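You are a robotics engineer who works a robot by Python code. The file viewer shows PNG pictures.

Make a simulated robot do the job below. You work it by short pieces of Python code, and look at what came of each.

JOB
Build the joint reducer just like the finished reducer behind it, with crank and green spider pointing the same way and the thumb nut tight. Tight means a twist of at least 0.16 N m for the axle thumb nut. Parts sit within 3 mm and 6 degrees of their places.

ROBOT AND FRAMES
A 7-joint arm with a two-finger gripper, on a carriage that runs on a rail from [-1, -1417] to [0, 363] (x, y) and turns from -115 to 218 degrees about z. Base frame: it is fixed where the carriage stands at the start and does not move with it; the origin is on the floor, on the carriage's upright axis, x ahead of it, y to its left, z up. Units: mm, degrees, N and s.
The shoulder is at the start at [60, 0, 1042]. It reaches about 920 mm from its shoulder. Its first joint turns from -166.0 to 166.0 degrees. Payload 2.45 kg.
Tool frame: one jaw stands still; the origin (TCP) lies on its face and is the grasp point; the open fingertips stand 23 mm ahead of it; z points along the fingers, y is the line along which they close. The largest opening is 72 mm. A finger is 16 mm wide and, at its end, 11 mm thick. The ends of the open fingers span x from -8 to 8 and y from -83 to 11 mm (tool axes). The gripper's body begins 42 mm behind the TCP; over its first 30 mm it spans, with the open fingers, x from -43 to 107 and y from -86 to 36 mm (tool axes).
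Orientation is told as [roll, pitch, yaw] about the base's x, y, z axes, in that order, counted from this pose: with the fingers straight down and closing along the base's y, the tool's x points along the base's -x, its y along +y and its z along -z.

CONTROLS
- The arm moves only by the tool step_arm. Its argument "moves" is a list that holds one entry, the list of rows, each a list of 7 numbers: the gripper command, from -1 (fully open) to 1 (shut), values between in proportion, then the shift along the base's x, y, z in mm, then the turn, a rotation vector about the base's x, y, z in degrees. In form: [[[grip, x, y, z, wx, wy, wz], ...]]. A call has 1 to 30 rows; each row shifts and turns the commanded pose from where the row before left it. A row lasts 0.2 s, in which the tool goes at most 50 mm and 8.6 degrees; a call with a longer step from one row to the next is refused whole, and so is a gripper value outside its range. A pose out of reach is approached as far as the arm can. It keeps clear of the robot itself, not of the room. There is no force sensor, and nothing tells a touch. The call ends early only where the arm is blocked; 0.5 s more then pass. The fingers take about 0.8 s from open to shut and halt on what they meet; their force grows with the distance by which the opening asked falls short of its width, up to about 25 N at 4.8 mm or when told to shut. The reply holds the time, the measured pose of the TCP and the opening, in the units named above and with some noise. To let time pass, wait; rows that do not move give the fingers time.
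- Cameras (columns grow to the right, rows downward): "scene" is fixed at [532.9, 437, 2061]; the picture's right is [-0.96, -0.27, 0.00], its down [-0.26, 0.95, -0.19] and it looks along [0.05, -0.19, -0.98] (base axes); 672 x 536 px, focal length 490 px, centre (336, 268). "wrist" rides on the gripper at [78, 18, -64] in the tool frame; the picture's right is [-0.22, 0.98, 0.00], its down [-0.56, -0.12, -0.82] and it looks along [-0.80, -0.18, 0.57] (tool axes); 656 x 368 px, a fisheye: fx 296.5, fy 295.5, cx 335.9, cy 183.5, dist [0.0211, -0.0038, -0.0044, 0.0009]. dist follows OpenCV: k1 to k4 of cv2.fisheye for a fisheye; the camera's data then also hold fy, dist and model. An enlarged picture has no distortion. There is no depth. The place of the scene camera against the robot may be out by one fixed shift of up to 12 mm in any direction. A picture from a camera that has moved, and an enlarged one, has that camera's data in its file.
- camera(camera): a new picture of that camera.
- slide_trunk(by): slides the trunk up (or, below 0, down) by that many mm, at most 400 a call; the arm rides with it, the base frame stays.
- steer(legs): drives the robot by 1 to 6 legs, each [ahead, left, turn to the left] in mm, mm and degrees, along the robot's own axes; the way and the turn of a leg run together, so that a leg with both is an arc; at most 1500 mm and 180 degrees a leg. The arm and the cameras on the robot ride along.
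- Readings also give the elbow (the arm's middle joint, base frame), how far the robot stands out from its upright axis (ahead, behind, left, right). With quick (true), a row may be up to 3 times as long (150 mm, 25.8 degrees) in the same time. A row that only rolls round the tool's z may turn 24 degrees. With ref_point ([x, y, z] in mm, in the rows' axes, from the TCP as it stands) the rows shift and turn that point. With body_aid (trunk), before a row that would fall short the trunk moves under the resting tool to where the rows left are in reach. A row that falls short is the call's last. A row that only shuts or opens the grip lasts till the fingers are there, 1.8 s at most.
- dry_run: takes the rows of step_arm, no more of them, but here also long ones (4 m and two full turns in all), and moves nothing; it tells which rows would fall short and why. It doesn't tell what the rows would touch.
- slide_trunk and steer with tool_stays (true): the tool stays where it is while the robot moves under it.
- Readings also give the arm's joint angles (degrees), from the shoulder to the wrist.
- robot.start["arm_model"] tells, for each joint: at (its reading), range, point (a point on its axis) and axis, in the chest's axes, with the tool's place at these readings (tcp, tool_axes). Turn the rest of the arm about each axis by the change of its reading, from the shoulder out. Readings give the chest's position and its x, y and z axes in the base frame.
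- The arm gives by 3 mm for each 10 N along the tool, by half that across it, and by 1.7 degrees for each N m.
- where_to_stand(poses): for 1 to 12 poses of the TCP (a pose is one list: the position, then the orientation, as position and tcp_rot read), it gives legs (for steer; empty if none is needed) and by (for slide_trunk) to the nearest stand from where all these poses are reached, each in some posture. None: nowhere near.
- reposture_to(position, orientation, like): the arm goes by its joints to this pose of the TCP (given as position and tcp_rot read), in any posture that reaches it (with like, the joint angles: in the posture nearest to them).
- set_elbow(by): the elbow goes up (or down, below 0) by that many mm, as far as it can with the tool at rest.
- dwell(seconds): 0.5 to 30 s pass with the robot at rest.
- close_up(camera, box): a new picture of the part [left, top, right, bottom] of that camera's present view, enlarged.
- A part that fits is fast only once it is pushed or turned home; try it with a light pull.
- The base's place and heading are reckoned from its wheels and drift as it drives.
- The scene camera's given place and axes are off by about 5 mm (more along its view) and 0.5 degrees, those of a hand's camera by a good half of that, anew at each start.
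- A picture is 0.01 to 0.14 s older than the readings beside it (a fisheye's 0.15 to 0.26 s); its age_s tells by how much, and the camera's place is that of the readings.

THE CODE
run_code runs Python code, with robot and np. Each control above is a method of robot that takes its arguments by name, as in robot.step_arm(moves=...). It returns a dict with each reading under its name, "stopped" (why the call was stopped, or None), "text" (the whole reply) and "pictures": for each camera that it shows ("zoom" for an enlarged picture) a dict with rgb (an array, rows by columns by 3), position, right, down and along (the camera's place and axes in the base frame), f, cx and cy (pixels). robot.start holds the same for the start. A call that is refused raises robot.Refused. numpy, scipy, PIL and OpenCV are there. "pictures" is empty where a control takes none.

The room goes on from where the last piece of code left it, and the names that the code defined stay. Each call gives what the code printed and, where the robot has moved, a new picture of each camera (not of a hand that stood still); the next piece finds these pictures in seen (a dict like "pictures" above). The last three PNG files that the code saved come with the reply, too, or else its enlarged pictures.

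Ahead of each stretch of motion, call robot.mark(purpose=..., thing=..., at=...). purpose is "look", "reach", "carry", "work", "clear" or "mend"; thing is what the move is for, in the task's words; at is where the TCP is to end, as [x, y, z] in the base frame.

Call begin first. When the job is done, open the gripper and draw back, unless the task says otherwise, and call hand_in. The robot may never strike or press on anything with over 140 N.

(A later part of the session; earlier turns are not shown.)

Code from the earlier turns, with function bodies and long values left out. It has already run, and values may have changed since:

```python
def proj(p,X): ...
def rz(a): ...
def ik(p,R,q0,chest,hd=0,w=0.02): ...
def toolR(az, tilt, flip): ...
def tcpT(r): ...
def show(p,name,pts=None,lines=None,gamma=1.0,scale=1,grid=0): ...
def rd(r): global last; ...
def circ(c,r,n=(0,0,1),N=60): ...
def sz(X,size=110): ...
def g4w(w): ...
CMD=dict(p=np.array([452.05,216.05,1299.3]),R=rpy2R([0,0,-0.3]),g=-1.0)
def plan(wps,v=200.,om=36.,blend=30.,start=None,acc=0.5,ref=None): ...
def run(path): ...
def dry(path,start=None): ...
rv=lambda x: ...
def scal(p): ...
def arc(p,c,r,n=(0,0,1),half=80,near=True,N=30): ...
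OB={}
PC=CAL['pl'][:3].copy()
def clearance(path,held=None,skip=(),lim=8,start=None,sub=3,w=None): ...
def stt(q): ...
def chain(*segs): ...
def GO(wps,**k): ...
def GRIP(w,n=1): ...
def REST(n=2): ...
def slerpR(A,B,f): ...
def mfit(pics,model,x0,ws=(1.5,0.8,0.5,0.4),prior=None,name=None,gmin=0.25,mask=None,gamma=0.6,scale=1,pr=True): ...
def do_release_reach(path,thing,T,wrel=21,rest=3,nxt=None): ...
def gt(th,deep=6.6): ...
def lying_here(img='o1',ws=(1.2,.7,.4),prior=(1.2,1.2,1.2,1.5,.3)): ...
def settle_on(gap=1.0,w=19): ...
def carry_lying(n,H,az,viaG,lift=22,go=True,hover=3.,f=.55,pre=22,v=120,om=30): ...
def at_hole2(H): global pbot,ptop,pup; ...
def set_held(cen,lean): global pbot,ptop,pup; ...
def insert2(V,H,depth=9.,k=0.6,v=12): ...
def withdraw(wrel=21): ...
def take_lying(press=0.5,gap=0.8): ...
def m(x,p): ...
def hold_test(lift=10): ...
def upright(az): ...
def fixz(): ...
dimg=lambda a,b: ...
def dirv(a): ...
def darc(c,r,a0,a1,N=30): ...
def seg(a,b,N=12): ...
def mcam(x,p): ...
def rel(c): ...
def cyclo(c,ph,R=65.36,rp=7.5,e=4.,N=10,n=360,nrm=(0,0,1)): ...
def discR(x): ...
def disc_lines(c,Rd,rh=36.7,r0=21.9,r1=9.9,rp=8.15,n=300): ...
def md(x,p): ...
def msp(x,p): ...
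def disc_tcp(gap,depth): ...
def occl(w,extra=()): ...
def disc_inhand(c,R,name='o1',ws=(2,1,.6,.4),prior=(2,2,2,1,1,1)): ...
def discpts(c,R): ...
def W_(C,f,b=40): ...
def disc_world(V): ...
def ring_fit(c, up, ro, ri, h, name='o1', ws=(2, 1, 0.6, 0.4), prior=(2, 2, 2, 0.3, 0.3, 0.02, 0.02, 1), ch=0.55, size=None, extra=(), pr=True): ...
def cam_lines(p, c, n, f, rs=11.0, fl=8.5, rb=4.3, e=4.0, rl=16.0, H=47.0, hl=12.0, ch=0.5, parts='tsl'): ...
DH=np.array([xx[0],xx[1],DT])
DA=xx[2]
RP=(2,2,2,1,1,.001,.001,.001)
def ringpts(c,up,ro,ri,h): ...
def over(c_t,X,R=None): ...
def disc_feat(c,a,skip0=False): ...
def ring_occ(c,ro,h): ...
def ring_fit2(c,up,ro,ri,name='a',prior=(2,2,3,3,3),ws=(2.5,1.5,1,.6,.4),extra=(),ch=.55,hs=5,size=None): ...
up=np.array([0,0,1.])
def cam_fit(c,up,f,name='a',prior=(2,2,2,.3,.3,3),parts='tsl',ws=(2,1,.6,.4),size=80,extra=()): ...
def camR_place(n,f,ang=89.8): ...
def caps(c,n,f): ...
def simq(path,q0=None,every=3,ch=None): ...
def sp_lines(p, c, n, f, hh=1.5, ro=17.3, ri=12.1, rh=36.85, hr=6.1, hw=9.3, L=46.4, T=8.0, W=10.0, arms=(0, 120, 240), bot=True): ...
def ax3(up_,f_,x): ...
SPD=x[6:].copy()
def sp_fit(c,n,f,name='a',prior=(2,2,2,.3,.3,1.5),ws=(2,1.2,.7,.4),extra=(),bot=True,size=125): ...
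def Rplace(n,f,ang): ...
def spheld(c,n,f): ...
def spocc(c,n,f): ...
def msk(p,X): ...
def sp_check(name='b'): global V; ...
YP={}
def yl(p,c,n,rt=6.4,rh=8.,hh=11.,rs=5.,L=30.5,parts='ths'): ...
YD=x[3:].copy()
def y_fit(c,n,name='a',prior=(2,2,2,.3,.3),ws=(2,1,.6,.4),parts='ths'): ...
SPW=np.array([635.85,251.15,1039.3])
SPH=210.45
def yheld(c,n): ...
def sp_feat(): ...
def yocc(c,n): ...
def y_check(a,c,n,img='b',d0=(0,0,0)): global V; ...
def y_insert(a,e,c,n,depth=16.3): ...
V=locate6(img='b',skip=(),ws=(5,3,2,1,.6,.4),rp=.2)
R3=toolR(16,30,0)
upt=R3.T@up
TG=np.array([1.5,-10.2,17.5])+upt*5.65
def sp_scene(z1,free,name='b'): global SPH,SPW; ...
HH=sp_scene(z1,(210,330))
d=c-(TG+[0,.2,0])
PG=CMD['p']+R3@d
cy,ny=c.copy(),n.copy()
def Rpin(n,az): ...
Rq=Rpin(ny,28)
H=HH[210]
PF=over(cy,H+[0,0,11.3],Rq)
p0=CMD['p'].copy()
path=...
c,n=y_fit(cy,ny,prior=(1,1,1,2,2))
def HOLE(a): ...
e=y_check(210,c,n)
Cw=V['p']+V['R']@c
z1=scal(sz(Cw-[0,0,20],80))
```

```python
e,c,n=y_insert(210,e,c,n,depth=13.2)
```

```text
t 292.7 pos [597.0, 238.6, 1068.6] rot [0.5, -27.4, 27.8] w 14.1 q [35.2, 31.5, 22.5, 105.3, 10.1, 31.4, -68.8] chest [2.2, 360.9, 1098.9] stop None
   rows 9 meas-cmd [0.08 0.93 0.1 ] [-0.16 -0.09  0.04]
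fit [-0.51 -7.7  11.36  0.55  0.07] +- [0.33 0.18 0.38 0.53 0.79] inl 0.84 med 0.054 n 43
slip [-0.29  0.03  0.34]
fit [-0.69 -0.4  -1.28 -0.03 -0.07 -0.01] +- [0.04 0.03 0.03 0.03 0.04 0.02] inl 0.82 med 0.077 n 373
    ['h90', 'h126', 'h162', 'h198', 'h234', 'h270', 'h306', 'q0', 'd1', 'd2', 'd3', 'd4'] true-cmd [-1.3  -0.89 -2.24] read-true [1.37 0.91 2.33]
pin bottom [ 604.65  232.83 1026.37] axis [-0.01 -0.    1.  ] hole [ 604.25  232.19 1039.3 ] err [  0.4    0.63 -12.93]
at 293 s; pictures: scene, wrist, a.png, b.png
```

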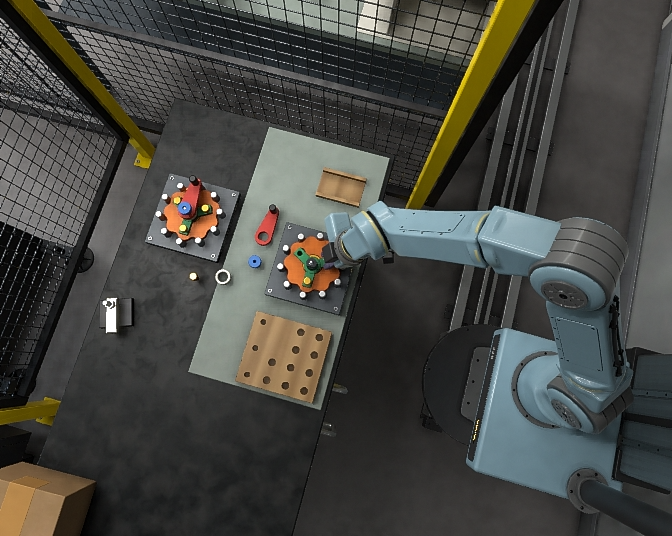

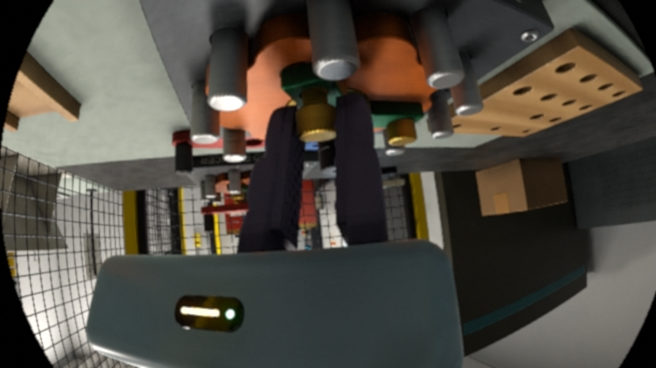

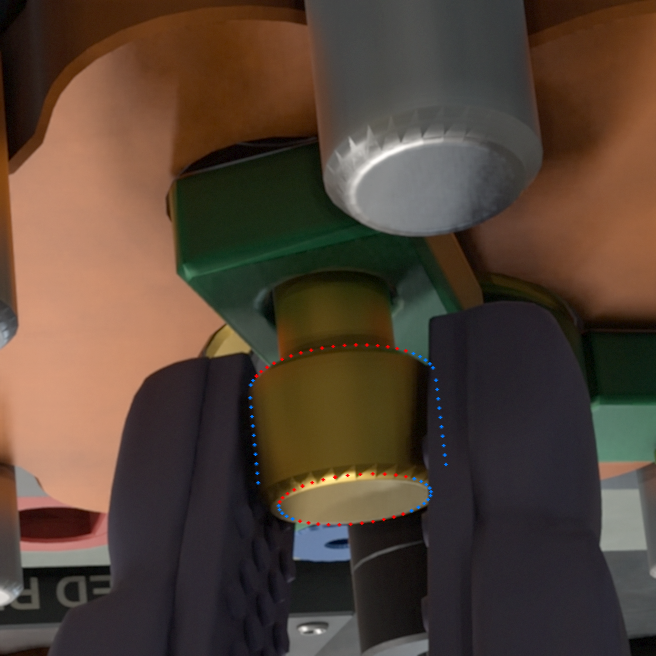

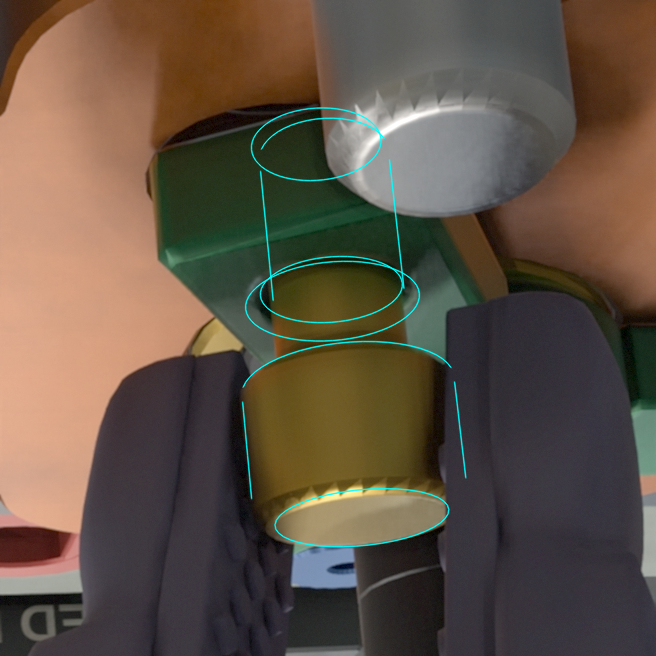

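```python
OB['yin210']=('c',HOLE(210)[:2],8,1039.,1056.)
p0=CMD['p'].copy();R0_=CMD['R'];ey=R0_[:,1]
R2=toolR(-6,32,0);upt=R2.T@up
TG=np.array([1.5,-10.2,17.5])+upt*5.65
OFF=np.array([0,-.5,-1.2])
PG=over(TG,YP['y2'],R2);PA=PG-R2[:,2]*20;print(PG,PA)
st=dict(CMD);st['g']=g4w(26)
path=plan([(p0+ey*2.2+[0,0,1.2],R0_,26,1.5),(p0+ey*2.2+[0,0,42],R0_,26,14),(np.array([720,300,1116.]),slerpR(R0_,R2,.55),26,50),(PA+[-28,-3,26],R2,26,25),(PA,R2,26)],v=170,om=36,start=st,acc=.6)
clearance(path+[(PG,R2,g4w(26))],start=st,lim=14);simq(path+[(PG,R2,0)]);dry(path+[(PG,R2,g4w(26))])
```

```text
[ 867.71  350.07 1035.59] [ 857.17  351.18 1052.55]
clear(14 rows): {'ffix-yin210': (1.2, 0), 'ffix-y2': (2.7, 13), 'ffix-sp210': (6.7, 0), 'fmov-yin210': (7.3, 1), 'fmov-y2': (7.3, 13), 'ffix-axle': (10.9, 3), 'fmov-model': (12.1, 13), 'fmov-inh234': (12.3, 0), 'ffix-camin': (12.6, 0), 'ffix-sphub': (12.9, 0), 'fmov-sp210': (12.9, 0)}
[[  0  36  31  23 106  10  32 -69   0]
 [  3  27  30  16  98   7  36 -57   0]
 [  6   8  38   2  82   2  37 -33   0]
 [  9  -4  53 -10  59  -1  44 -14   0]
 [ 12  -4  62 -13  43  -3  50 -11   0]
 [ 13  -4  66 -13  38  -3  52 -11   0]]
dry: every row is in reach
at 293 s; pictures: scene, wrist
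```

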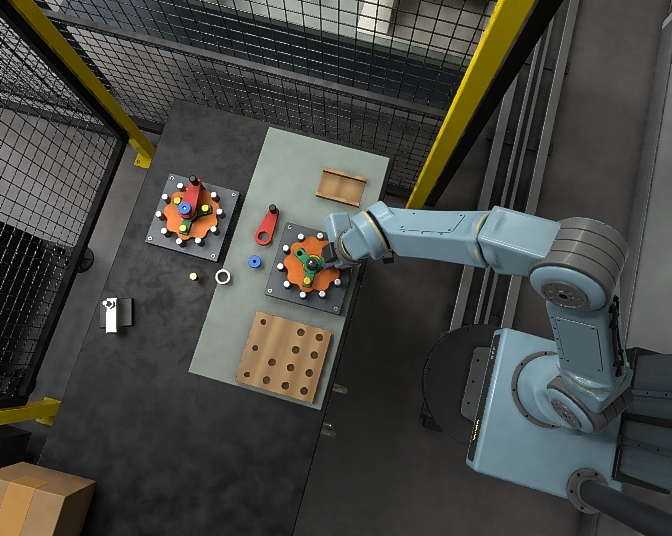

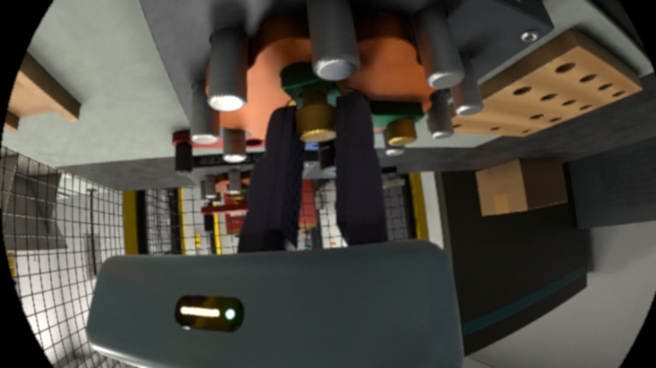

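```python
e0=(p0+ey*2+[0,0,.5],R0_,g4w(26))
path=[e0]+plan([(p0+ey*2.2+[0,0,48],R0_,26,14),(np.array([720,300,1118.]),slerpR(R0_,R2,.55),26,50),(PA+[-28,-3,26],R2,26,25),(PA,R2,26)],v=165,om=36,start=stt(e0),acc=.6)
do_release_reach(path,'yellow pin',PG,wrel=26,rest=3,nxt='yellow pin')
pm=tcpT(last)[0]
c,n=y_fit(R2.T@(YP['y2']-(pm-[.7,1.2,1.1])*.6-(CMD['p']+OFF)*.4),upt,ws=(3,2,1,.6,.4),prior=(2,2,2,.2,.2));print(c,CMD['p']+OFF+R2@c)
z1=scal(sz(np.array([PC[0],PC[1],1040.]),160));show(z1,'b',gamma=.6,lines=[circ(HOLE(a)+[0,0,11.3],6.5) for a in(90,210)])
```

```text
t 293.3 pos [597.0, 238.6, 1068.6] rot [0.5, -27.4, 27.8] w 25.6 q [35.2, 31.5, 22.5, 105.3, 10.1, 31.4, -68.8] chest [2.2, 360.9, 1098.9] stop None
   rows 1 meas-cmd [0.08 0.93 0.1 ] [-0.16 -0.09  0.04]
t 297.0 pos [857.0, 351.9, 1052.3] rot [0.0, -31.7, -6.0] w 25.6 q [-4.5, 62.8, -12.0, 42.5, -3.9, 51.0, -10.8] chest [2.2, 360.9, 1098.9] stop None
   rows 18 meas-cmd [-0.17  0.72 -0.25] [0.03 0.3  0.  ]
fit [ -3.51 -11.63  33.27   0.18   0.06] +- [0.17 0.07 0.26 0.14 0.1 ] inl 0.85 med 0.064 n 129
[ -3.51 -11.63  33.27] [ 876.44  336.95 1024.99]
at 297 s; pictures: scene, wrist, a.png, b.png
```

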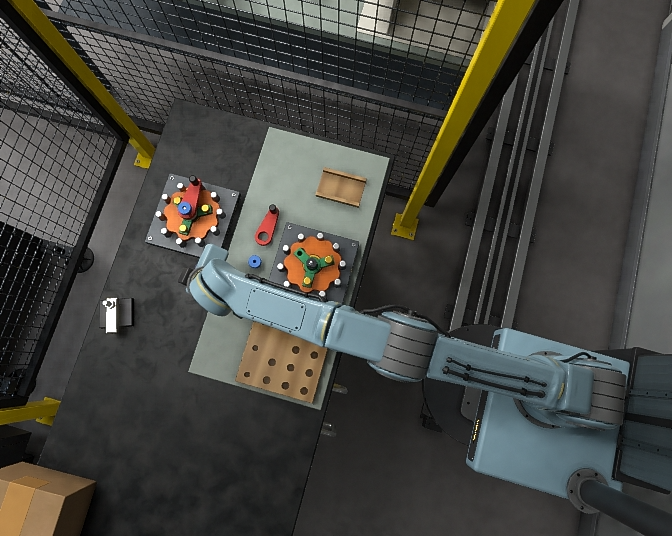

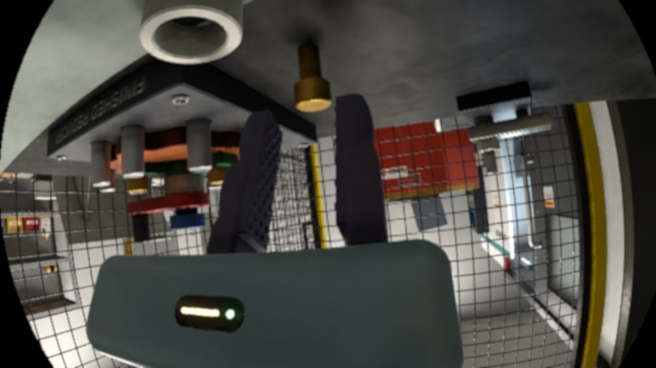

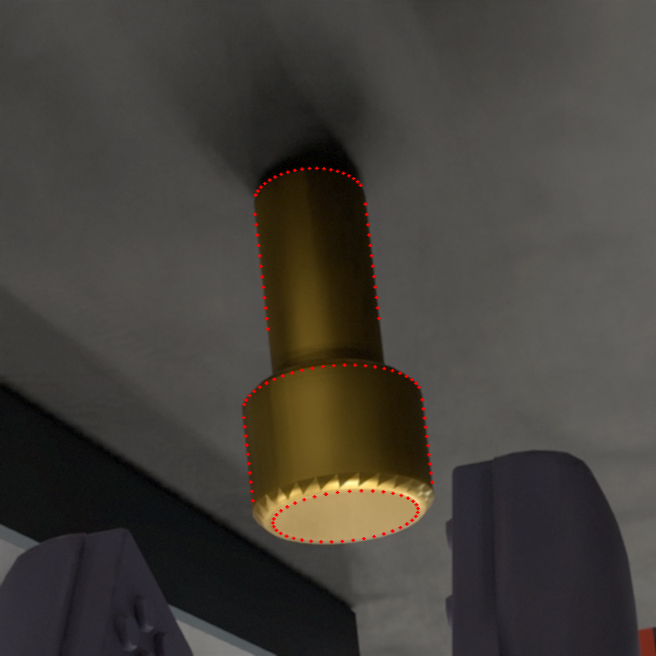

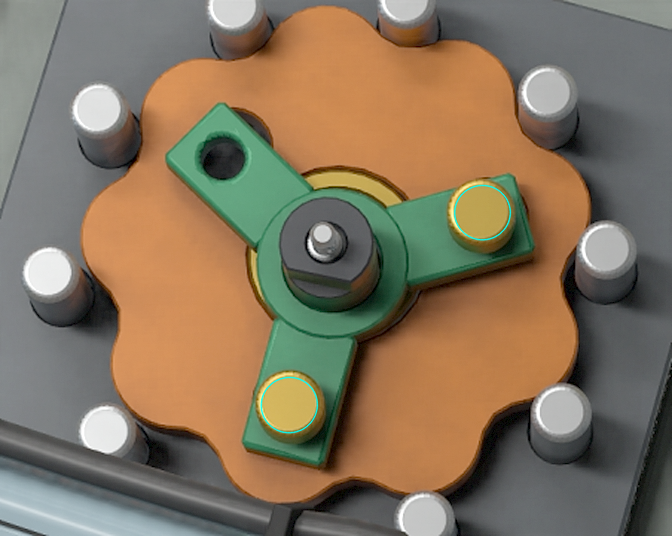

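```python
OB['yin210']=('c',HOLE(210)[:2],8,1039.,1050.6)
HH.update(sp_scene(z1,(330,)))
d=c-(TG+[0,.2,0]);PG=CMD['p']+R2@d
run(chain(GO([(PG,R2,26)],v=50),REST(1),GRIP(0),REST(1)))
c,n=y_fit(TG+[0,2.1,0],upt,prior=(2,1,2,2,2));print(R2@n,c+(-n*5.65))
cy,ny=c.copy(),n.copy();OB.pop('y2',None);OFF=np.array([-1.2,-1.,-2.])
for az in(-30,-10,10):
    Rq=Rpin(ny,az);H=HH[330];PF=over(cy,H+[0,0,11.3],Rq);print(az,PF)
    p0=CMD['p'].copy()
    path=chain(GO([(p0+[-8,0,36],R2,0,20),(np.array([760,300,1108.]),slerpR(R2,Rq,.5),0,50),(PF+[12,6,46],Rq,0,12),(PF+[0,0,22.5],Rq,0)],v=95,acc=.6),REST(3))
    clearance(path+[(PF+[0,0,6],Rq,g4w(24))],held=yheld(cy,ny),w=16,lim=14);simq(path+[(PF+[0,0,6],Rq,1.)],every=6)
```

```text
fit [635.67 251.28 210.41] +- [0.03 0.03 0.05] inl 0.79 med 0.063 n 172
330 [ 667.92  233.44 1039.3 ] [667.87 233.42]
t 299.3 pos [869.6, 348.9, 1036.0] rot [-0.1, -32.1, -6.1] w 14.5 q [-3.7, 67.3, -12.1, 35.6, -4.4, 53.4, -11.2] chest [2.1, 360.9, 1098.9] stop None
   rows 8 meas-cmd [ 0.07  0.66 -0.17] [-0.09 -0.09 -0.15]
fit [-0.12 -7.95 11.52  0.8  -1.04] +- [0.18 0.12 0.2  0.33 0.26] inl 0.82 med 0.021 n 93
[-0.01  0.02  1.  ] [ 2.81 -8.06 16.35]
-30 [ 667.72  244.2  1062.53]
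clear(22 rows): {'held-sp330': (-8.5, 21), 'held-disc': (-1.0, 21), 'held-table': (2.9, 0), 'fmov-inh306': (5.4, 21), 'ffix-sp330': (6.5, 21), 'ffix-inh342': (8.5, 21), 'fmov-sp330': (9.4, 21), 'held-ringin': (9.5, 21), 'held-plate': (10.6, 21), 'ffix-camin': (12.2, 21), 'fmov-disc': (13.2, 21), 'ffix-axle': (13.4, 21), 'held-sphub': (13.4, 21), 'ffix-disc': (13.8, 21)}
[[  0  -3  66 -12  37  -4  53 -11   0]
 [  6  -5  51 -15  62  -2  43  -5   0]
 [ 12  -8  38 -22  86   0  33   5   0]
 [ 18  -9  35 -24  97   3  24   9   0]
 [ 21  -8  36 -23  98   4  22   9   0]]
-10 [ 664.46  243.14 1062.53]
clear(22 rows): {'held-sp330': (-8.6, 21), 'held-disc': (-1.0, 21), 'fmov-inh306': (1.6, 21), 'held-table': (2.9, 0), 'ffix-sp330': (6.2, 21), 'fmov-sp330': (9.0, 21), 'ffix-camin': (9.1, 21), 'held-ringin': (9.5, 21), 'ffix-axle': (9.5, 21), 'held-plate': (10.6, 21), 'ffix-inh342': (11.3, 21), 'fmov-disc': (13.2, 21), 'held-sphub': (13.4, 21), 'ffix-disc': (13.8, 21)}
[[  0  -3  66 -12  37  -4  53 -11   0]
 [  6  -2  50 -11  63  -1  42 -12   0]
 [ 12   3  36  -8  88   3  30 -15   0]
 [ 18   9  32  -4  98   7  22 -17   0]
 [ 21   9  34  -3  99   8  19 -17   0]]
10 [ 661.76  241.03 1062.53]
clear(22 rows): {'held-sp330': (-8.6, 21), 'held-disc': (-1.0, 21), 'fmov-inh306': (1.7, 21), 'held-table': (2.9, 0), 'ffix-camin': (4.4, 21), 'ffix-axle': (4.4, 21), 'ffix-sp330': (5.4, 21), 'fmov-sp330': (8.8, 21), 'held-ringin': (9.5, 21), 'held-plate': (10.6, 21), 'fmov-inh342': (11.0, 21), 'ffix-sphub': (11.4, 21), 'fmov-disc': (13.2, 21), 'held-sphub': (13.5, 21), 'ffix-disc': (13.8, 21)}
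[[  0  -3  66 -12  37  -4  53 -11   0]
 [  6   0  49  -6  63  -1  42 -19   0]
 [ 12  15  36   6  87   5  33 -36   0]
 [ 18  25  34  14  97   9  26 -45   0]
 [ 21  25  35  14  98  10  24 -45   0]]
at 299 s; pictures: scene, wrist, b.png, a.png
```

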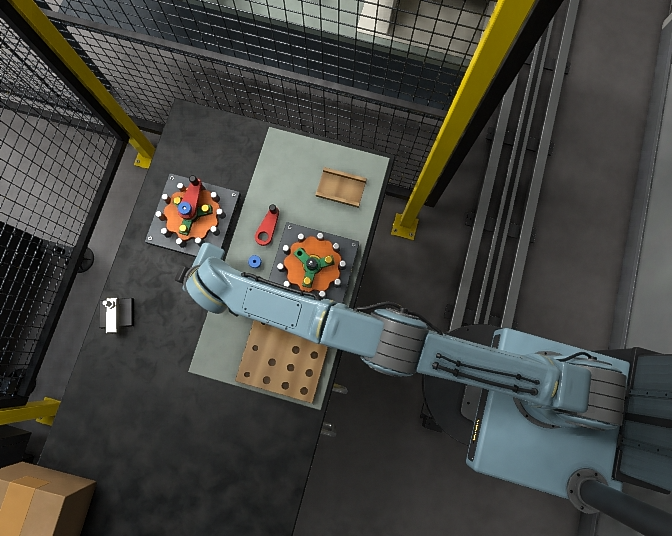

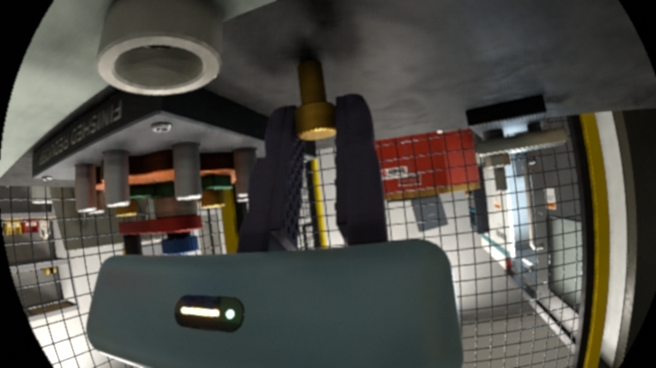

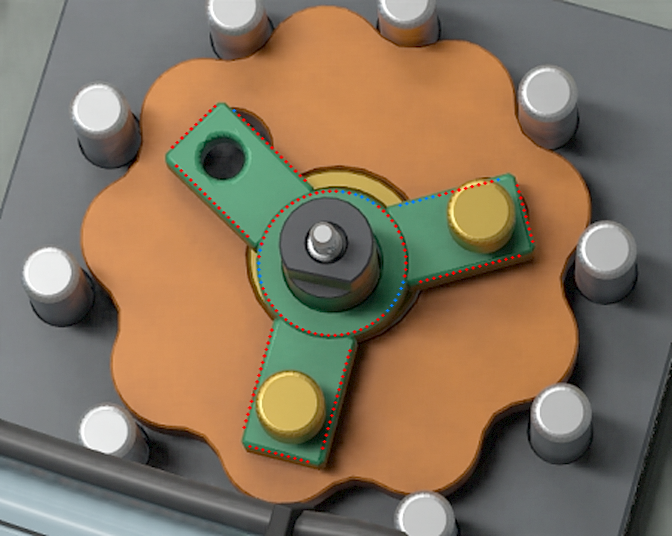

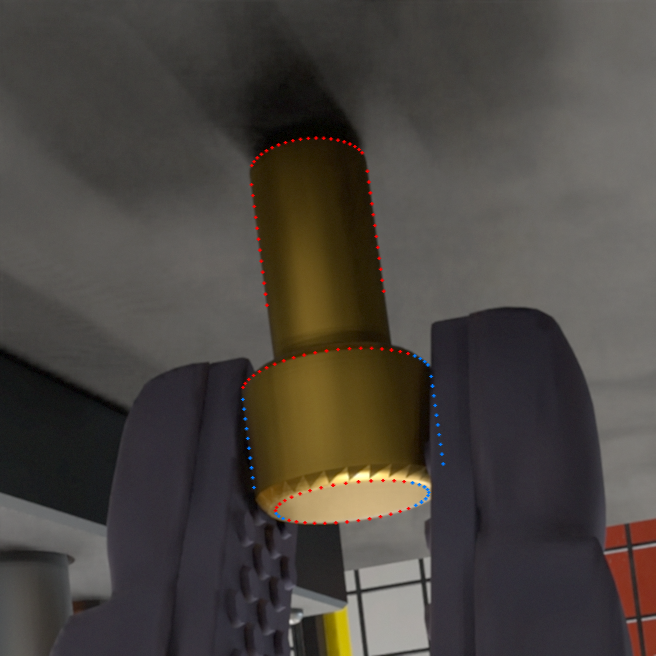

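```python
Rq=Rpin(ny,-42);PF=over(cy,H+[0,0,11.3],Rq)
path=chain(GO([(p0+[-8,0,36],R2,0,20),(np.array([760,300,1110.]),slerpR(R2,Rq,.5),0,50),(PF+[12,2,48],Rq,0,12),(PF+[0,0,22.5],Rq,0)],v=95,acc=.6),REST(3))
b=clearance(path+[(PF+[0,0,6],Rq,g4w(24))],held=yheld(cy,ny),w=16,lim=14);simq(path+[(PF+[0,0,6],Rq,1.)],every=6)
bad={k:v for k,v in b.items() if v[0]<5 and k[0]!='held'};print(bad)
if not bad:
    robot.mark(purpose='carry',thing='yellow pin',at=[float(v) for v in PF])
    run(path)
    c,n=y_fit(cy,ny,prior=(1,1,1,2,2))
    e=y_check(330,c,n)
```

```text
clear(22 rows): {'held-sp330': (-8.5, 21), 'held-disc': (-1.0, 21), 'held-table': (2.9, 0), 'ffix-sp330': (6.5, 21), 'ffix-inh342': (6.7, 21), 'fmov-inh306': (8.9, 21), 'fmov-sp330': (9.1, 21), 'held-ringin': (9.4, 21), 'fmov-camin': (10.4, 21), 'held-plate': (10.6, 21), 'fmov-axle': (11.6, 21), 'fmov-disc': (13.2, 21), 'held-sphub': (13.5, 21), 'ffix-disc': (13.8, 21)}
[[  0  -3  66 -12  37  -4  53 -11   0]
 [  6  -7  51 -17  62  -2  44  -1   0]
 [ 12 -14  40 -30  84  -2  37  15   0]
 [ 18 -16  38 -34  94   0  30  22   0]
 [ 21 -16  40 -33  95   2  27  22   0]]
{}
t 303.6 pos [670.4, 243.5, 1085.2] rot [1.3, -31.5, -42.5] w 14.5 q [-17.0, 38.9, -34.3, 93.9, 1.3, 29.5, 21.2] chest [0.5, 360.2, 1098.4] stop None
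   rows 21 meas-cmd [ 0.62 -0.77  0.17] [-0.15 -0.27  0.16]
fit [ 0.51 -7.74 11.17  1.19 -0.38] +- [0.18 0.1  0.21 0.3  0.21] inl 0.89 med 0.053 n 93
fit [ 0.91  0.95 -1.11  0.07 -0.03 -0.11] +- [0.08 0.05 0.04 0.05 0.05 0.06] inl 0.88 med 0.075 n 226
    ['h18', 'h198', 'h234', 'h270', 'h342', 'd3', 'd5', 'axtop'] true-cmd [ 0.03  0.04 -2.95] read-true [-0.28 -0.55  2.16]
pin bottom [ 669.2   234.47 1042.15] axis [-0.01  0.02  1.  ] hole [ 667.9   233.43 1039.3 ] err [1.3  1.04 2.85]
at 304 s; pictures: scene, wrist, a.png, b.png
```

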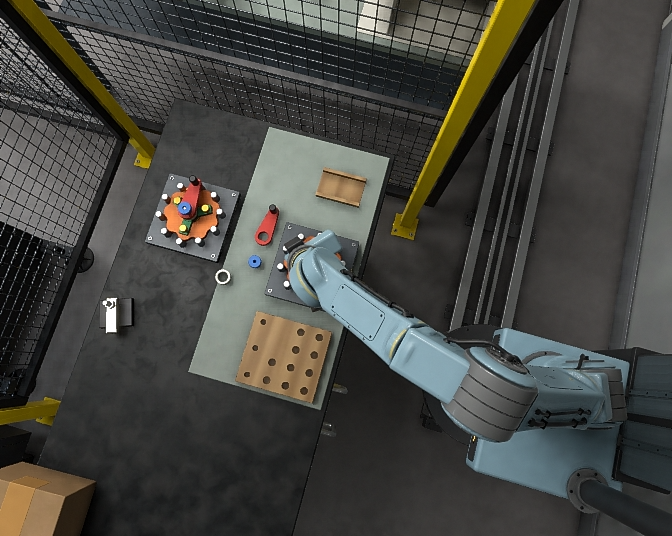

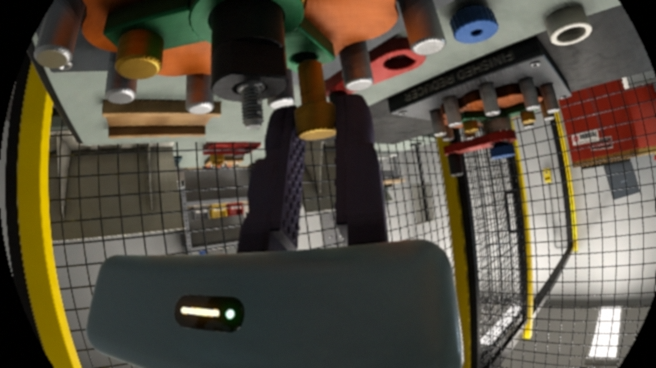

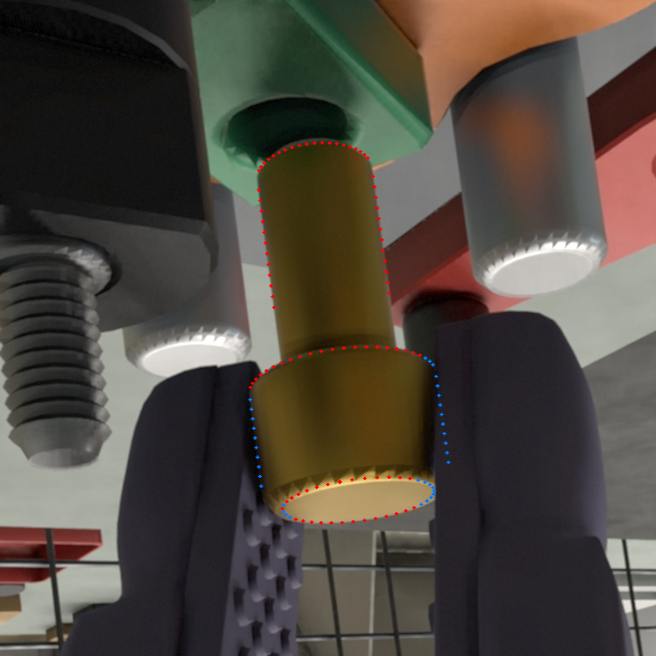

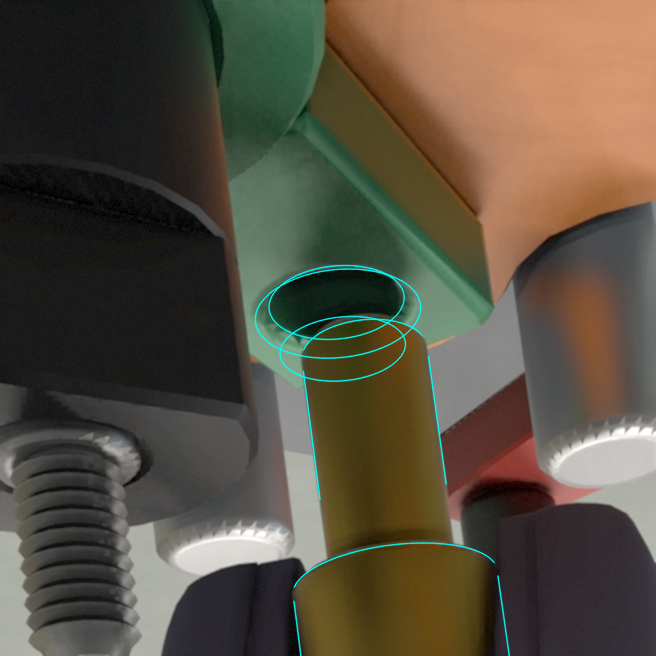

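```python
e,c,n=y_insert(330,e*[1.05,1.05,1],c,n,depth=13.2)
```

```text
t 305.5 pos [669.2, 243.2, 1069.9] rot [1.1, -31.7, -42.5] w 14.5 q [-16.7, 39.8, -33.9, 95.0, 2.3, 26.8, 22.0] chest [0.3, 360.0, 1098.4] stop None
   rows 9 meas-cmd [ 0.65 -0.09  0.91] [-0.41 -0.3   0.06]
fit [ 0.39 -8.01 11.33  0.39  0.73] +- [0.33 0.18 0.37 0.5  0.68] inl 0.92 med 0.094 n 48
slip [-0.13 -0.26  0.16]
fit [ 0.69  0.72  0.39  0.03 -0.04 -0.19] +- [0.08 0.04 0.03 0.05 0.05 0.06] inl 0.76 med 0.095 n 225
    ['h18', 'h198', 'h234', 'h270', 'd2', 'd3', 'd5', 'axtop'] true-cmd [ 0.26  0.21 -0.75] read-true [0.37 0.08 1.37]
pin bottom [ 668.68  233.29 1028.27] axis [-0.03  0.02  1.  ] hole [ 667.9   233.43 1039.3 ] err [  0.78  -0.14 -11.03]
at 306 s; pictures: scene, wrist, a.png, b.png
```

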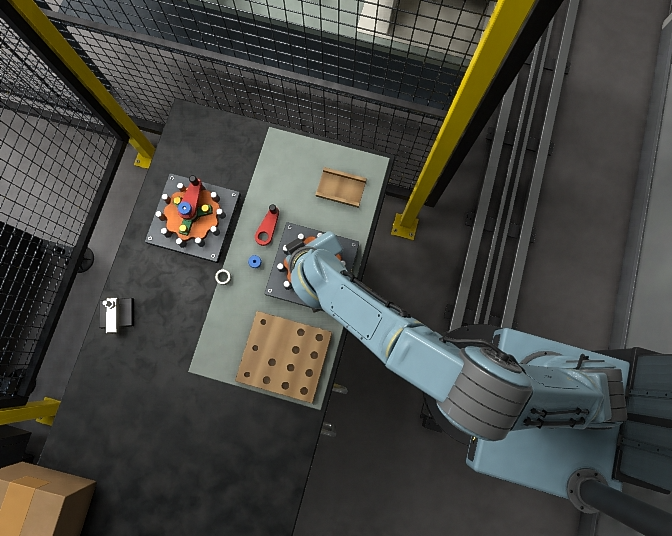

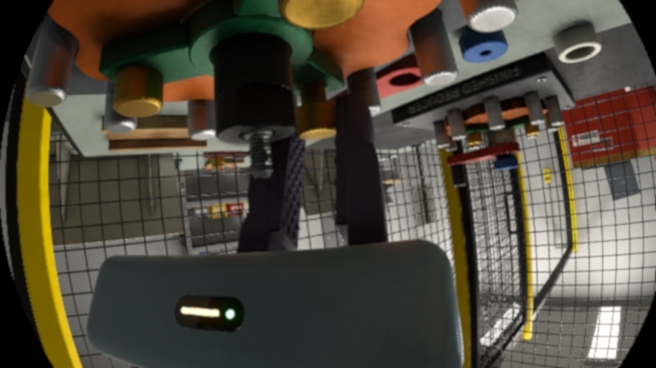

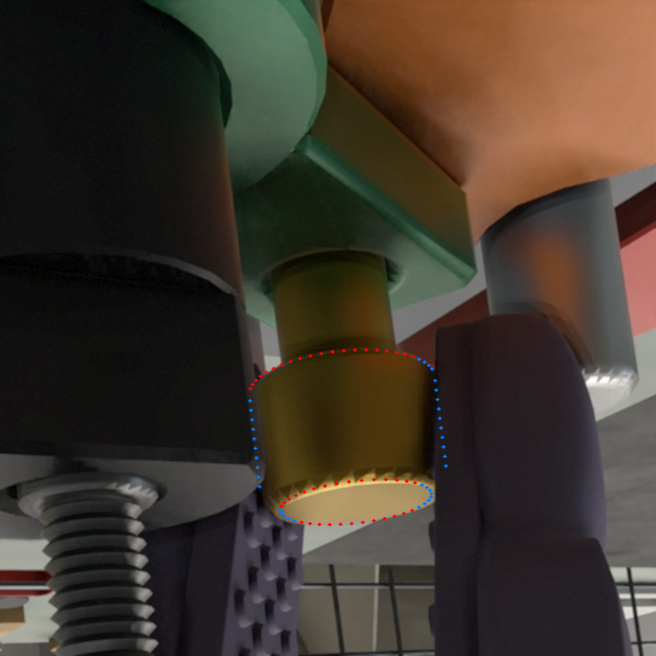

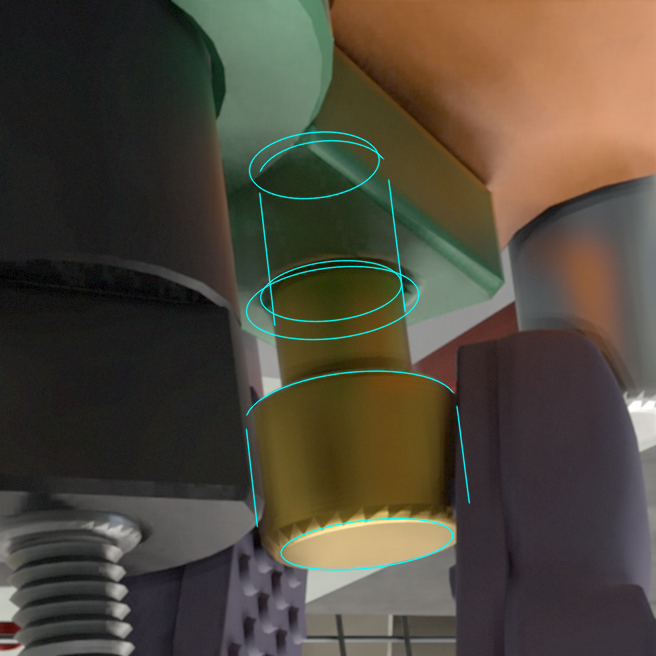

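```python
P=CMD['p']+[-.4,-.35,-2.0]
run(chain(GO([(P,Rq,0)],v=12),REST(2)))
c,n=y_fit(c,n,prior=(1,1,1,1,1),parts='th');e=y_check(330,c,n)
```

```text
t 306.6 pos [668.8, 243.6, 1066.9] rot [1.2, -31.5, -42.5] w 14.5 q [-16.6, 40.0, -33.6, 95.2, 2.5, 26.6, 22.0] chest [0.5, 360.2, 1098.2] stop None
   rows 5 meas-cmd [ 0.65  0.66 -0.09] [-0.21 -0.21  0.11]
fit [ 0.61 -7.93 11.21  0.1  -0.13] +- [0.31 0.15 0.35 0.4  0.53] inl 0.83 med 0.045 n 47
fit [ 0.47  1.18  0.95 -0.16 -0.13 -0.12] +- [0.07 0.04 0.04 0.05 0.05 0.06] inl 0.73 med 0.105 n 244
    ['h18', 'h54', 'h198', 'h234', 'h270', 'd0', 'd2', 'd3', 'd5', 'axtop'] true-cmd [ 0.14  0.75 -0.85] read-true [ 0.7  -0.31  0.15]
pin bottom [ 668.01  233.66 1026.16] axis [-0.03  0.02  1.  ] hole [ 667.9   233.43 1039.3 ] err [  0.11   0.22 -13.14]
at 307 s; pictures: scene, wrist, a.png, b.png
```

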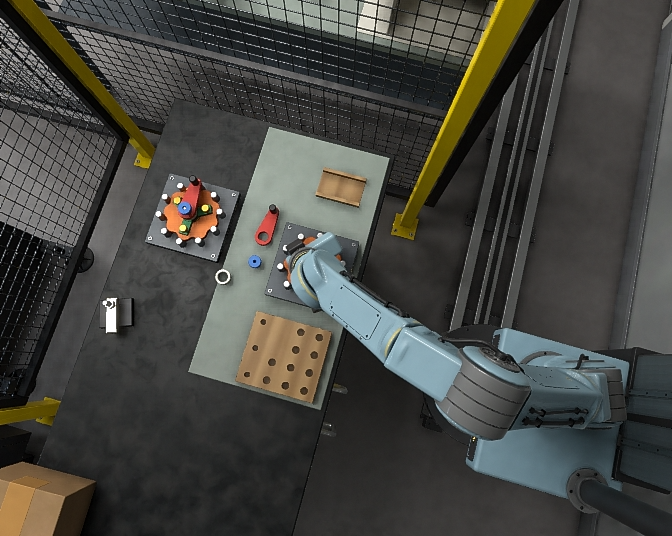

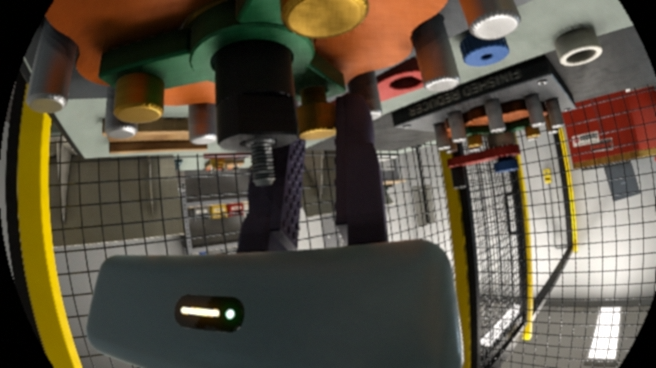

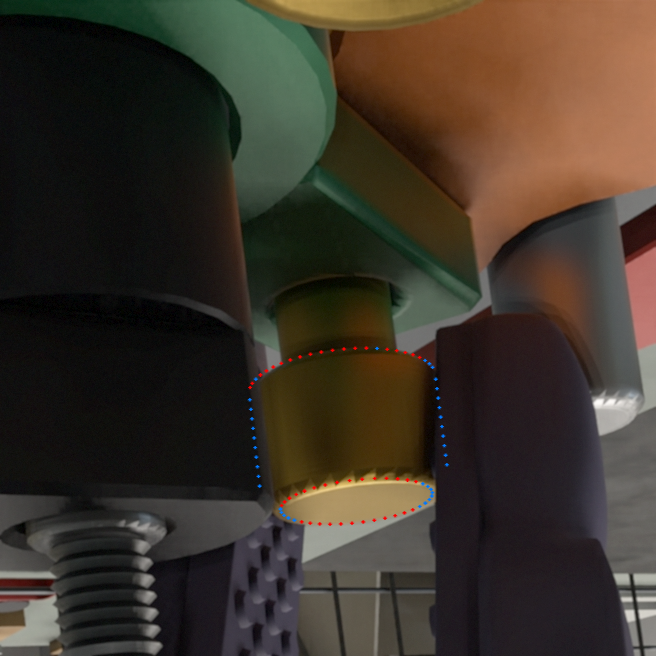

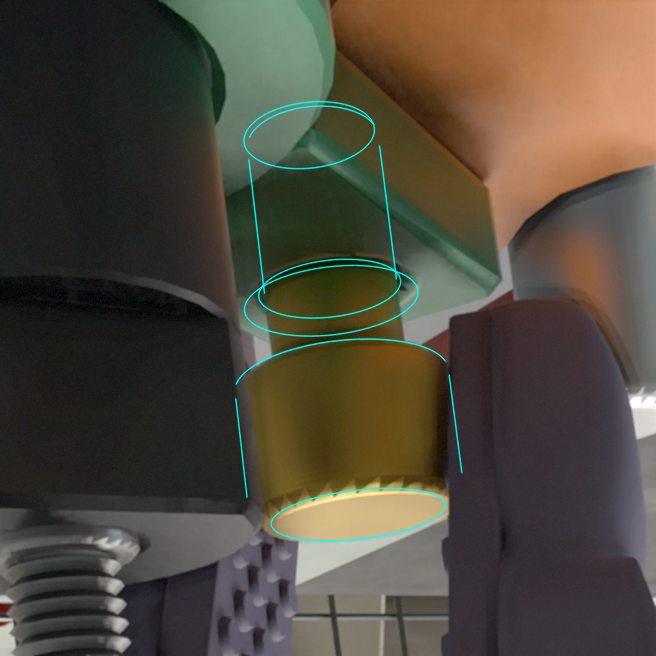

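```python
OB['yin330']=('c',HOLE(330)[:2],8,1039.,1056.)
z=scal(sz(np.array([816.7,321.2,1008.]),80))
def m(x,p):
    C=np.array([x[0],x[1],1000+x[4]]);return [circ(C,x[2]-.55),circ(C,x[3]+.55),arc(p,C*[1,1,0]+[0,0,1000.55],x[2],half=70)]
x=mfit(z,m,[816.7,321.2,16,11.45,13],prior=(2,2,1,1,2),name='a',gamma=.8)
SPC=np.array([x[0],x[1],1000+x[4]]);SD=x[2:].copy();OB['spacer']=('c',SPC[:2],SD[0],1000.,SPC[2])
for tl in(16,18,20,22):
    R_=toolR(-12,tl,0);P=SPC-R_@np.array([0,-18,13.])
    q,e,er=ik(P,R_,np.array([0,55,0,55,-15,60,-20.]),np.array(last['chest position']),w=0.05);print(tl,q.round(0),round(e,1))
```

```text
fit [816.48 321.57  16.15  11.3   14.31] +- [0.06 0.04 0.03 0.03 0.23] inl 0.80 med 0.062 n 142
16 [ -1.  65.  -6.  39. -17.  72. -10.] 0.0
18 [ -1.  63.  -6.  43. -16.  67.  -8.] 0.0
20 [ -2.  61.  -6.  47. -15.  62.  -6.] 0.0
22 [ -2.  60.  -6.  50. -14.  57.  -4.] 0.0
at 307 s; pictures: a.png
```

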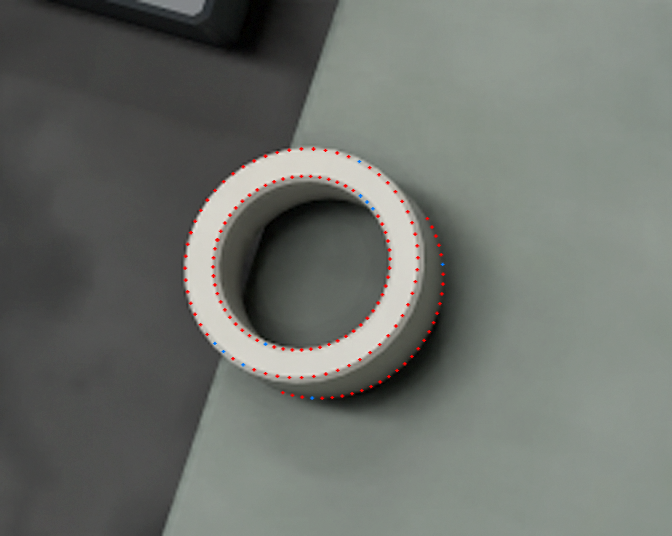

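```python
p0=CMD['p'].copy();R0_=CMD['R'];ey=R0_[:,1]
R4=toolR(-12,18,0);upt=R4.T@up
TG=np.array([3.5,-18.2,27.9])+upt*14.5
OFF=np.array([-.5,-.2,-1.0])
PG=over(TG,SPC,R4);PA=PG+[-3,0,19];print(PG,PA)
e0=(p0+ey*2+[0,0,.5],R0_,g4w(23))
path=[e0]+plan([(p0+ey*2.2+[0,0,40],R0_,23,14),(np.array([745,290,1112.]),slerpR(R0_,R4,.55),36,40),(PA+[-12,-4,26],R4,42,20),(PA,R4,42)],v=160,om=36,start=stt(e0),acc=.6)
st=dict(CMD);st['g']=g4w(23)
b=clearance(path+[(PG,R4,g4w(42))],start=st,lim=14);simq(path+[(PG,R4,0)])
bad={k:v for k,v in b.items() if v[0]<5 and k[1] not in('yin330','spacer','mat')};print(bad)
if not bad:
    do_release_reach(path,'yellow pin',PG,wrel=23,rest=3,nxt='white spacer')
    pm=tcpT(last)[0]
    c,n,dm=ring_fit(R4.T@(SPC-(pm-[.7,.8,1.1])*.6-(CMD['p']+OFF)*.4),upt,16.1,11.35,14.5,name='a',prior=(2,2,2,.3,.3,.05,.1,1),ws=(3,2,1,.6,.4),size=55);print(c,CMD['p']+OFF+R4@c)
    z1=scal(sz(np.array([PC[0],PC[1],1040.]),160));show(z1,'b',gamma=.6,lines=[circ(HOLE(a)+[0,0,11.3],6.5) for a in(90,210,330)])
```

```text
[ 815.59  340.67 1028.43] [ 812.59  340.67 1047.43]
clear(13 rows): {'ffix-yin330': (0.1, 0), 'ffix-spacer': (2.1, 12), 'ffix-mat': (2.7, 12), 'fmov-mat': (2.7, 12), 'ffix-sp330': (4.6, 0), 'fmov-yin330': (5.2, 2), 'ffix-inh342': (5.7, 0), 'fmov-spacer': (7.4, 12), 'fmov-sp330': (7.7, 0), 'ffix-table': (8.3, 12), 'fmov-table': (8.3, 12), 'fmov-inh306': (8.5, 0), 'fmov-camin': (9.4, 0), 'fmov-axle': (10.4, 0), 'fmov-disc': (11.8, 0), 'ffix-disc': (12.5, 0), 'fmov-model': (13.3, 12), 'ffix-camin': (13.6, 0)}
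[[  0 -16  40 -34  95   2  27  22   0]
 [  3 -16  38 -34  91   0  35  19   0]
 [  6  -8  46 -22  68  -3  54  -1   0]
 [  9  -5  59 -17  46  -6  69 -13   0]
 [ 12  -5  63 -16  43  -5  67 -12   0]]
{('ffix', 'sp330'): (4.6, 0)}
at 307 s; pictures: none, as the robot has not moved
```

```python
do_release_reach(path,'yellow pin',PG,wrel=23,rest=3,nxt='white spacer')
pm=tcpT(last)[0]
c,n,dm=ring_fit(R4.T@(SPC-(pm-[.7,.8,1.1])*.6-(CMD['p']+OFF)*.4),upt,16.1,11.35,14.5,name='a',prior=(2,2,2,.3,.3,.05,.1,1),ws=(3,2,1,.6,.4),size=55);print(c,CMD['p']+OFF+R4@c)
z1=scal(sz(np.array([PC[0],PC[1],1040.]),160));show(z1,'b',gamma=.6,lines=[circ(HOLE(a)+[0,0,11.3],6.5) for a in(90,210,330)])
```

```text
t 307.3 pos [668.8, 243.5, 1067.0] rot [1.2, -31.5, -42.5] w 22.1 q [-16.5, 40.0, -33.6, 95.1, 2.5, 26.7, 22.0] chest [0.4, 360.1, 1098.4] stop None
   rows 1 meas-cmd [0.65 0.56 0.01] [-0.21 -0.21  0.11]
t 310.4 pos [812.2, 340.3, 1045.8] rot [0.0, -18.1, -11.9] w 42.0 q [-4.9, 61.4, -15.3, 43.7, -7.0, 68.3, -12.2] chest [0.5, 360.2, 1098.4] stop None
   rows 15 meas-cmd [-0.39 -0.37 -1.63] [-0.02 -0.1   0.1 ]
fit [  2.41 -17.92  31.84  -0.14   0.01  16.07  11.51  13.75] +- [0.2  0.1  0.27 0.12 0.13 0.03 0.04 0.08] inl 0.96 med 0.045 n 241
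[  2.41 -17.92  31.84] [ 815.75  321.37 1015.4 ]
at 310 s; pictures: scene, wrist, a.png, b.png
```

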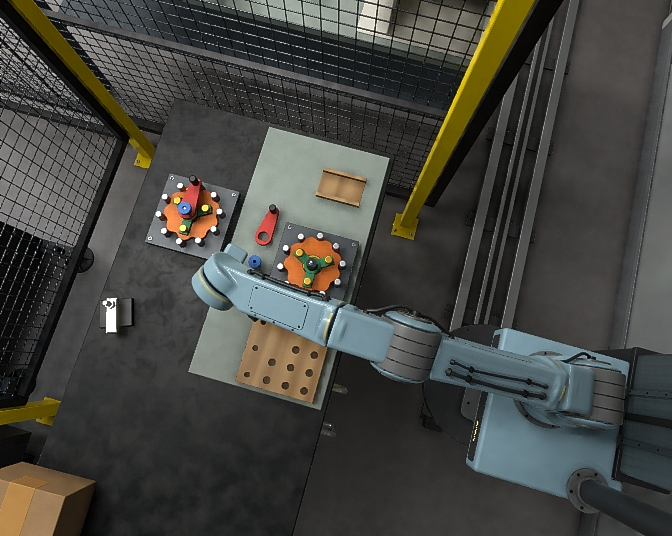

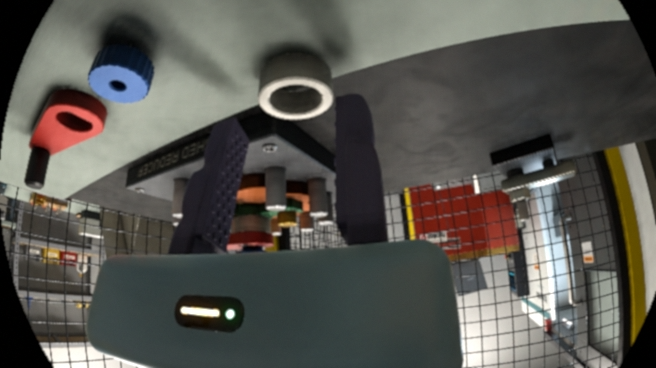

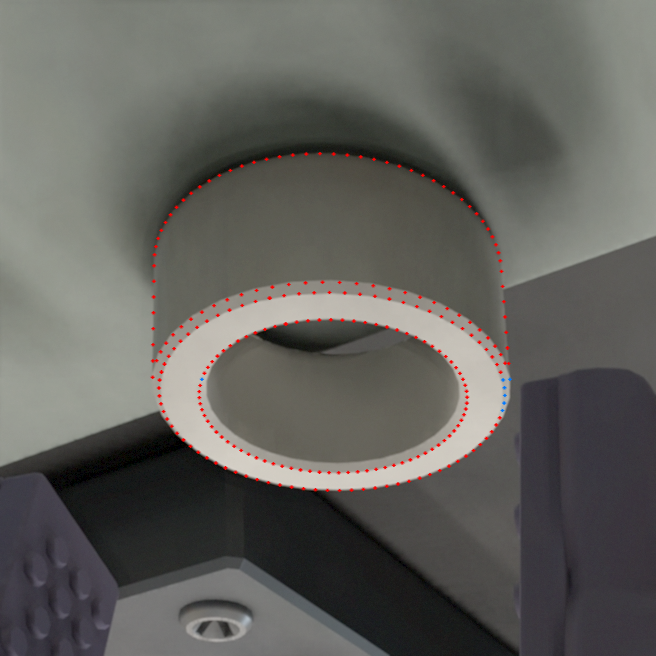

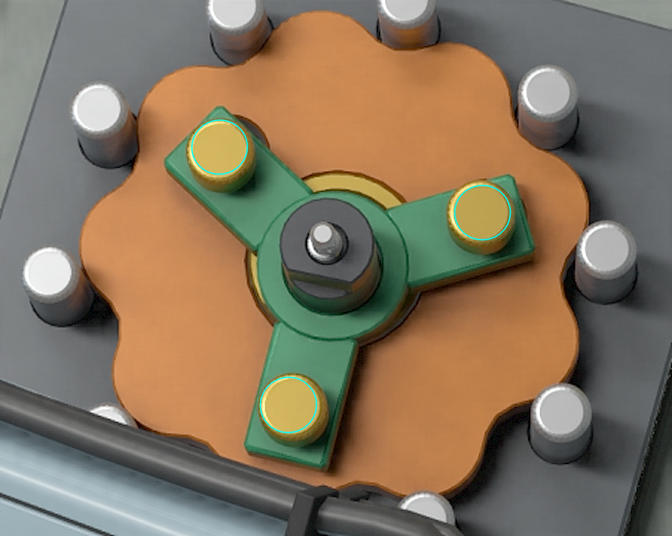

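```python
def disc_scene(z1,name='b'):
    global DH,DA
    def mk(p,X): 
        uv=proj(p,X);px=p['rgb'][np.clip(uv[:,1].astype(int),0,535),np.clip(uv[:,0].astype(int),0,671)].astype(float)
        return (px[:,2]>px[:,0]+15)&(px[:,2]>110)
    x=mfit(z1,lambda x,p:[disc_lines(np.array([x[0],x[1],1029.6]),rz(x[2]),36.71,21.84,9.89,8.06,n=360)[0]],[DH[0],DH[1]+.8,DA],ws=(2,1.2,.7,.4),prior=(2,2,1),name=name,mask=mk)
    DH=np.array([x[0],x[1],1029.6]);DA=x[2]
disc_scene(z1)
xc=mfit(z1,lambda x,p:cam_lines(p,np.array([x[0],x[1],1065.]),up,dirv(x[2]),fl=8,parts='t')[:2],[PC[0],PC[1],89.8],ws=(1.2,.7,.4),prior=(1,1,5),gmin=.1)
HH={};sp_scene(z1,(),name='c')
d=(c-upt*13.9)-np.array([3.5,-17.9,27.7]);PG=CMD['p']+R4@d
robot.mark(purpose='reach',thing='white spacer',at=[float(v) for v in PG])
run(chain(GO([(PG,R4,42)],v=50),REST(1),GRIP(0),REST(1)))
c,n,dm=ring_fit(c-d+[0,1.8,0],upt,16.05,11.5,13.8,name='a',prior=RP,size=55);print(c,R4@n)
```

```text
fit [635.85 248.31 210.86] +- [0.02 0.02 0.04] inl 0.74 med 0.119 n 334
fit [636.1  251.81  93.17] +- [0.05 0.03 0.5 ] inl 0.66 med 0.049 n 74
fit [635.66 251.36 211.52] +- [0.03 0.03 0.05] inl 0.63 med 0.139 n 183
t 312.6 pos [814.9, 341.3, 1029.7] rot [0.0, -18.1, -11.9] w 30.4 q [-4.9, 62.7, -15.0, 43.9, -6.4, 66.4, -11.5] chest [0.5, 360.2, 1098.4] stop None
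   rows 8 meas-cmd [ 0.05  1.13 -0.23] [-0.02 -0.1   0.1 ]
fit [ -0.91 -15.96  14.81  -0.05   0.14  16.05  11.5   13.8 ] +- [0.11 0.06 0.13 0.12 0.16 0.   0.   0.  ] inl 0.94 med 0.039 n 197
[ -0.91 -15.96  14.81] [ 0. -0.  1.]
at 313 s; pictures: scene, wrist, b.png, c.png, a.png
```

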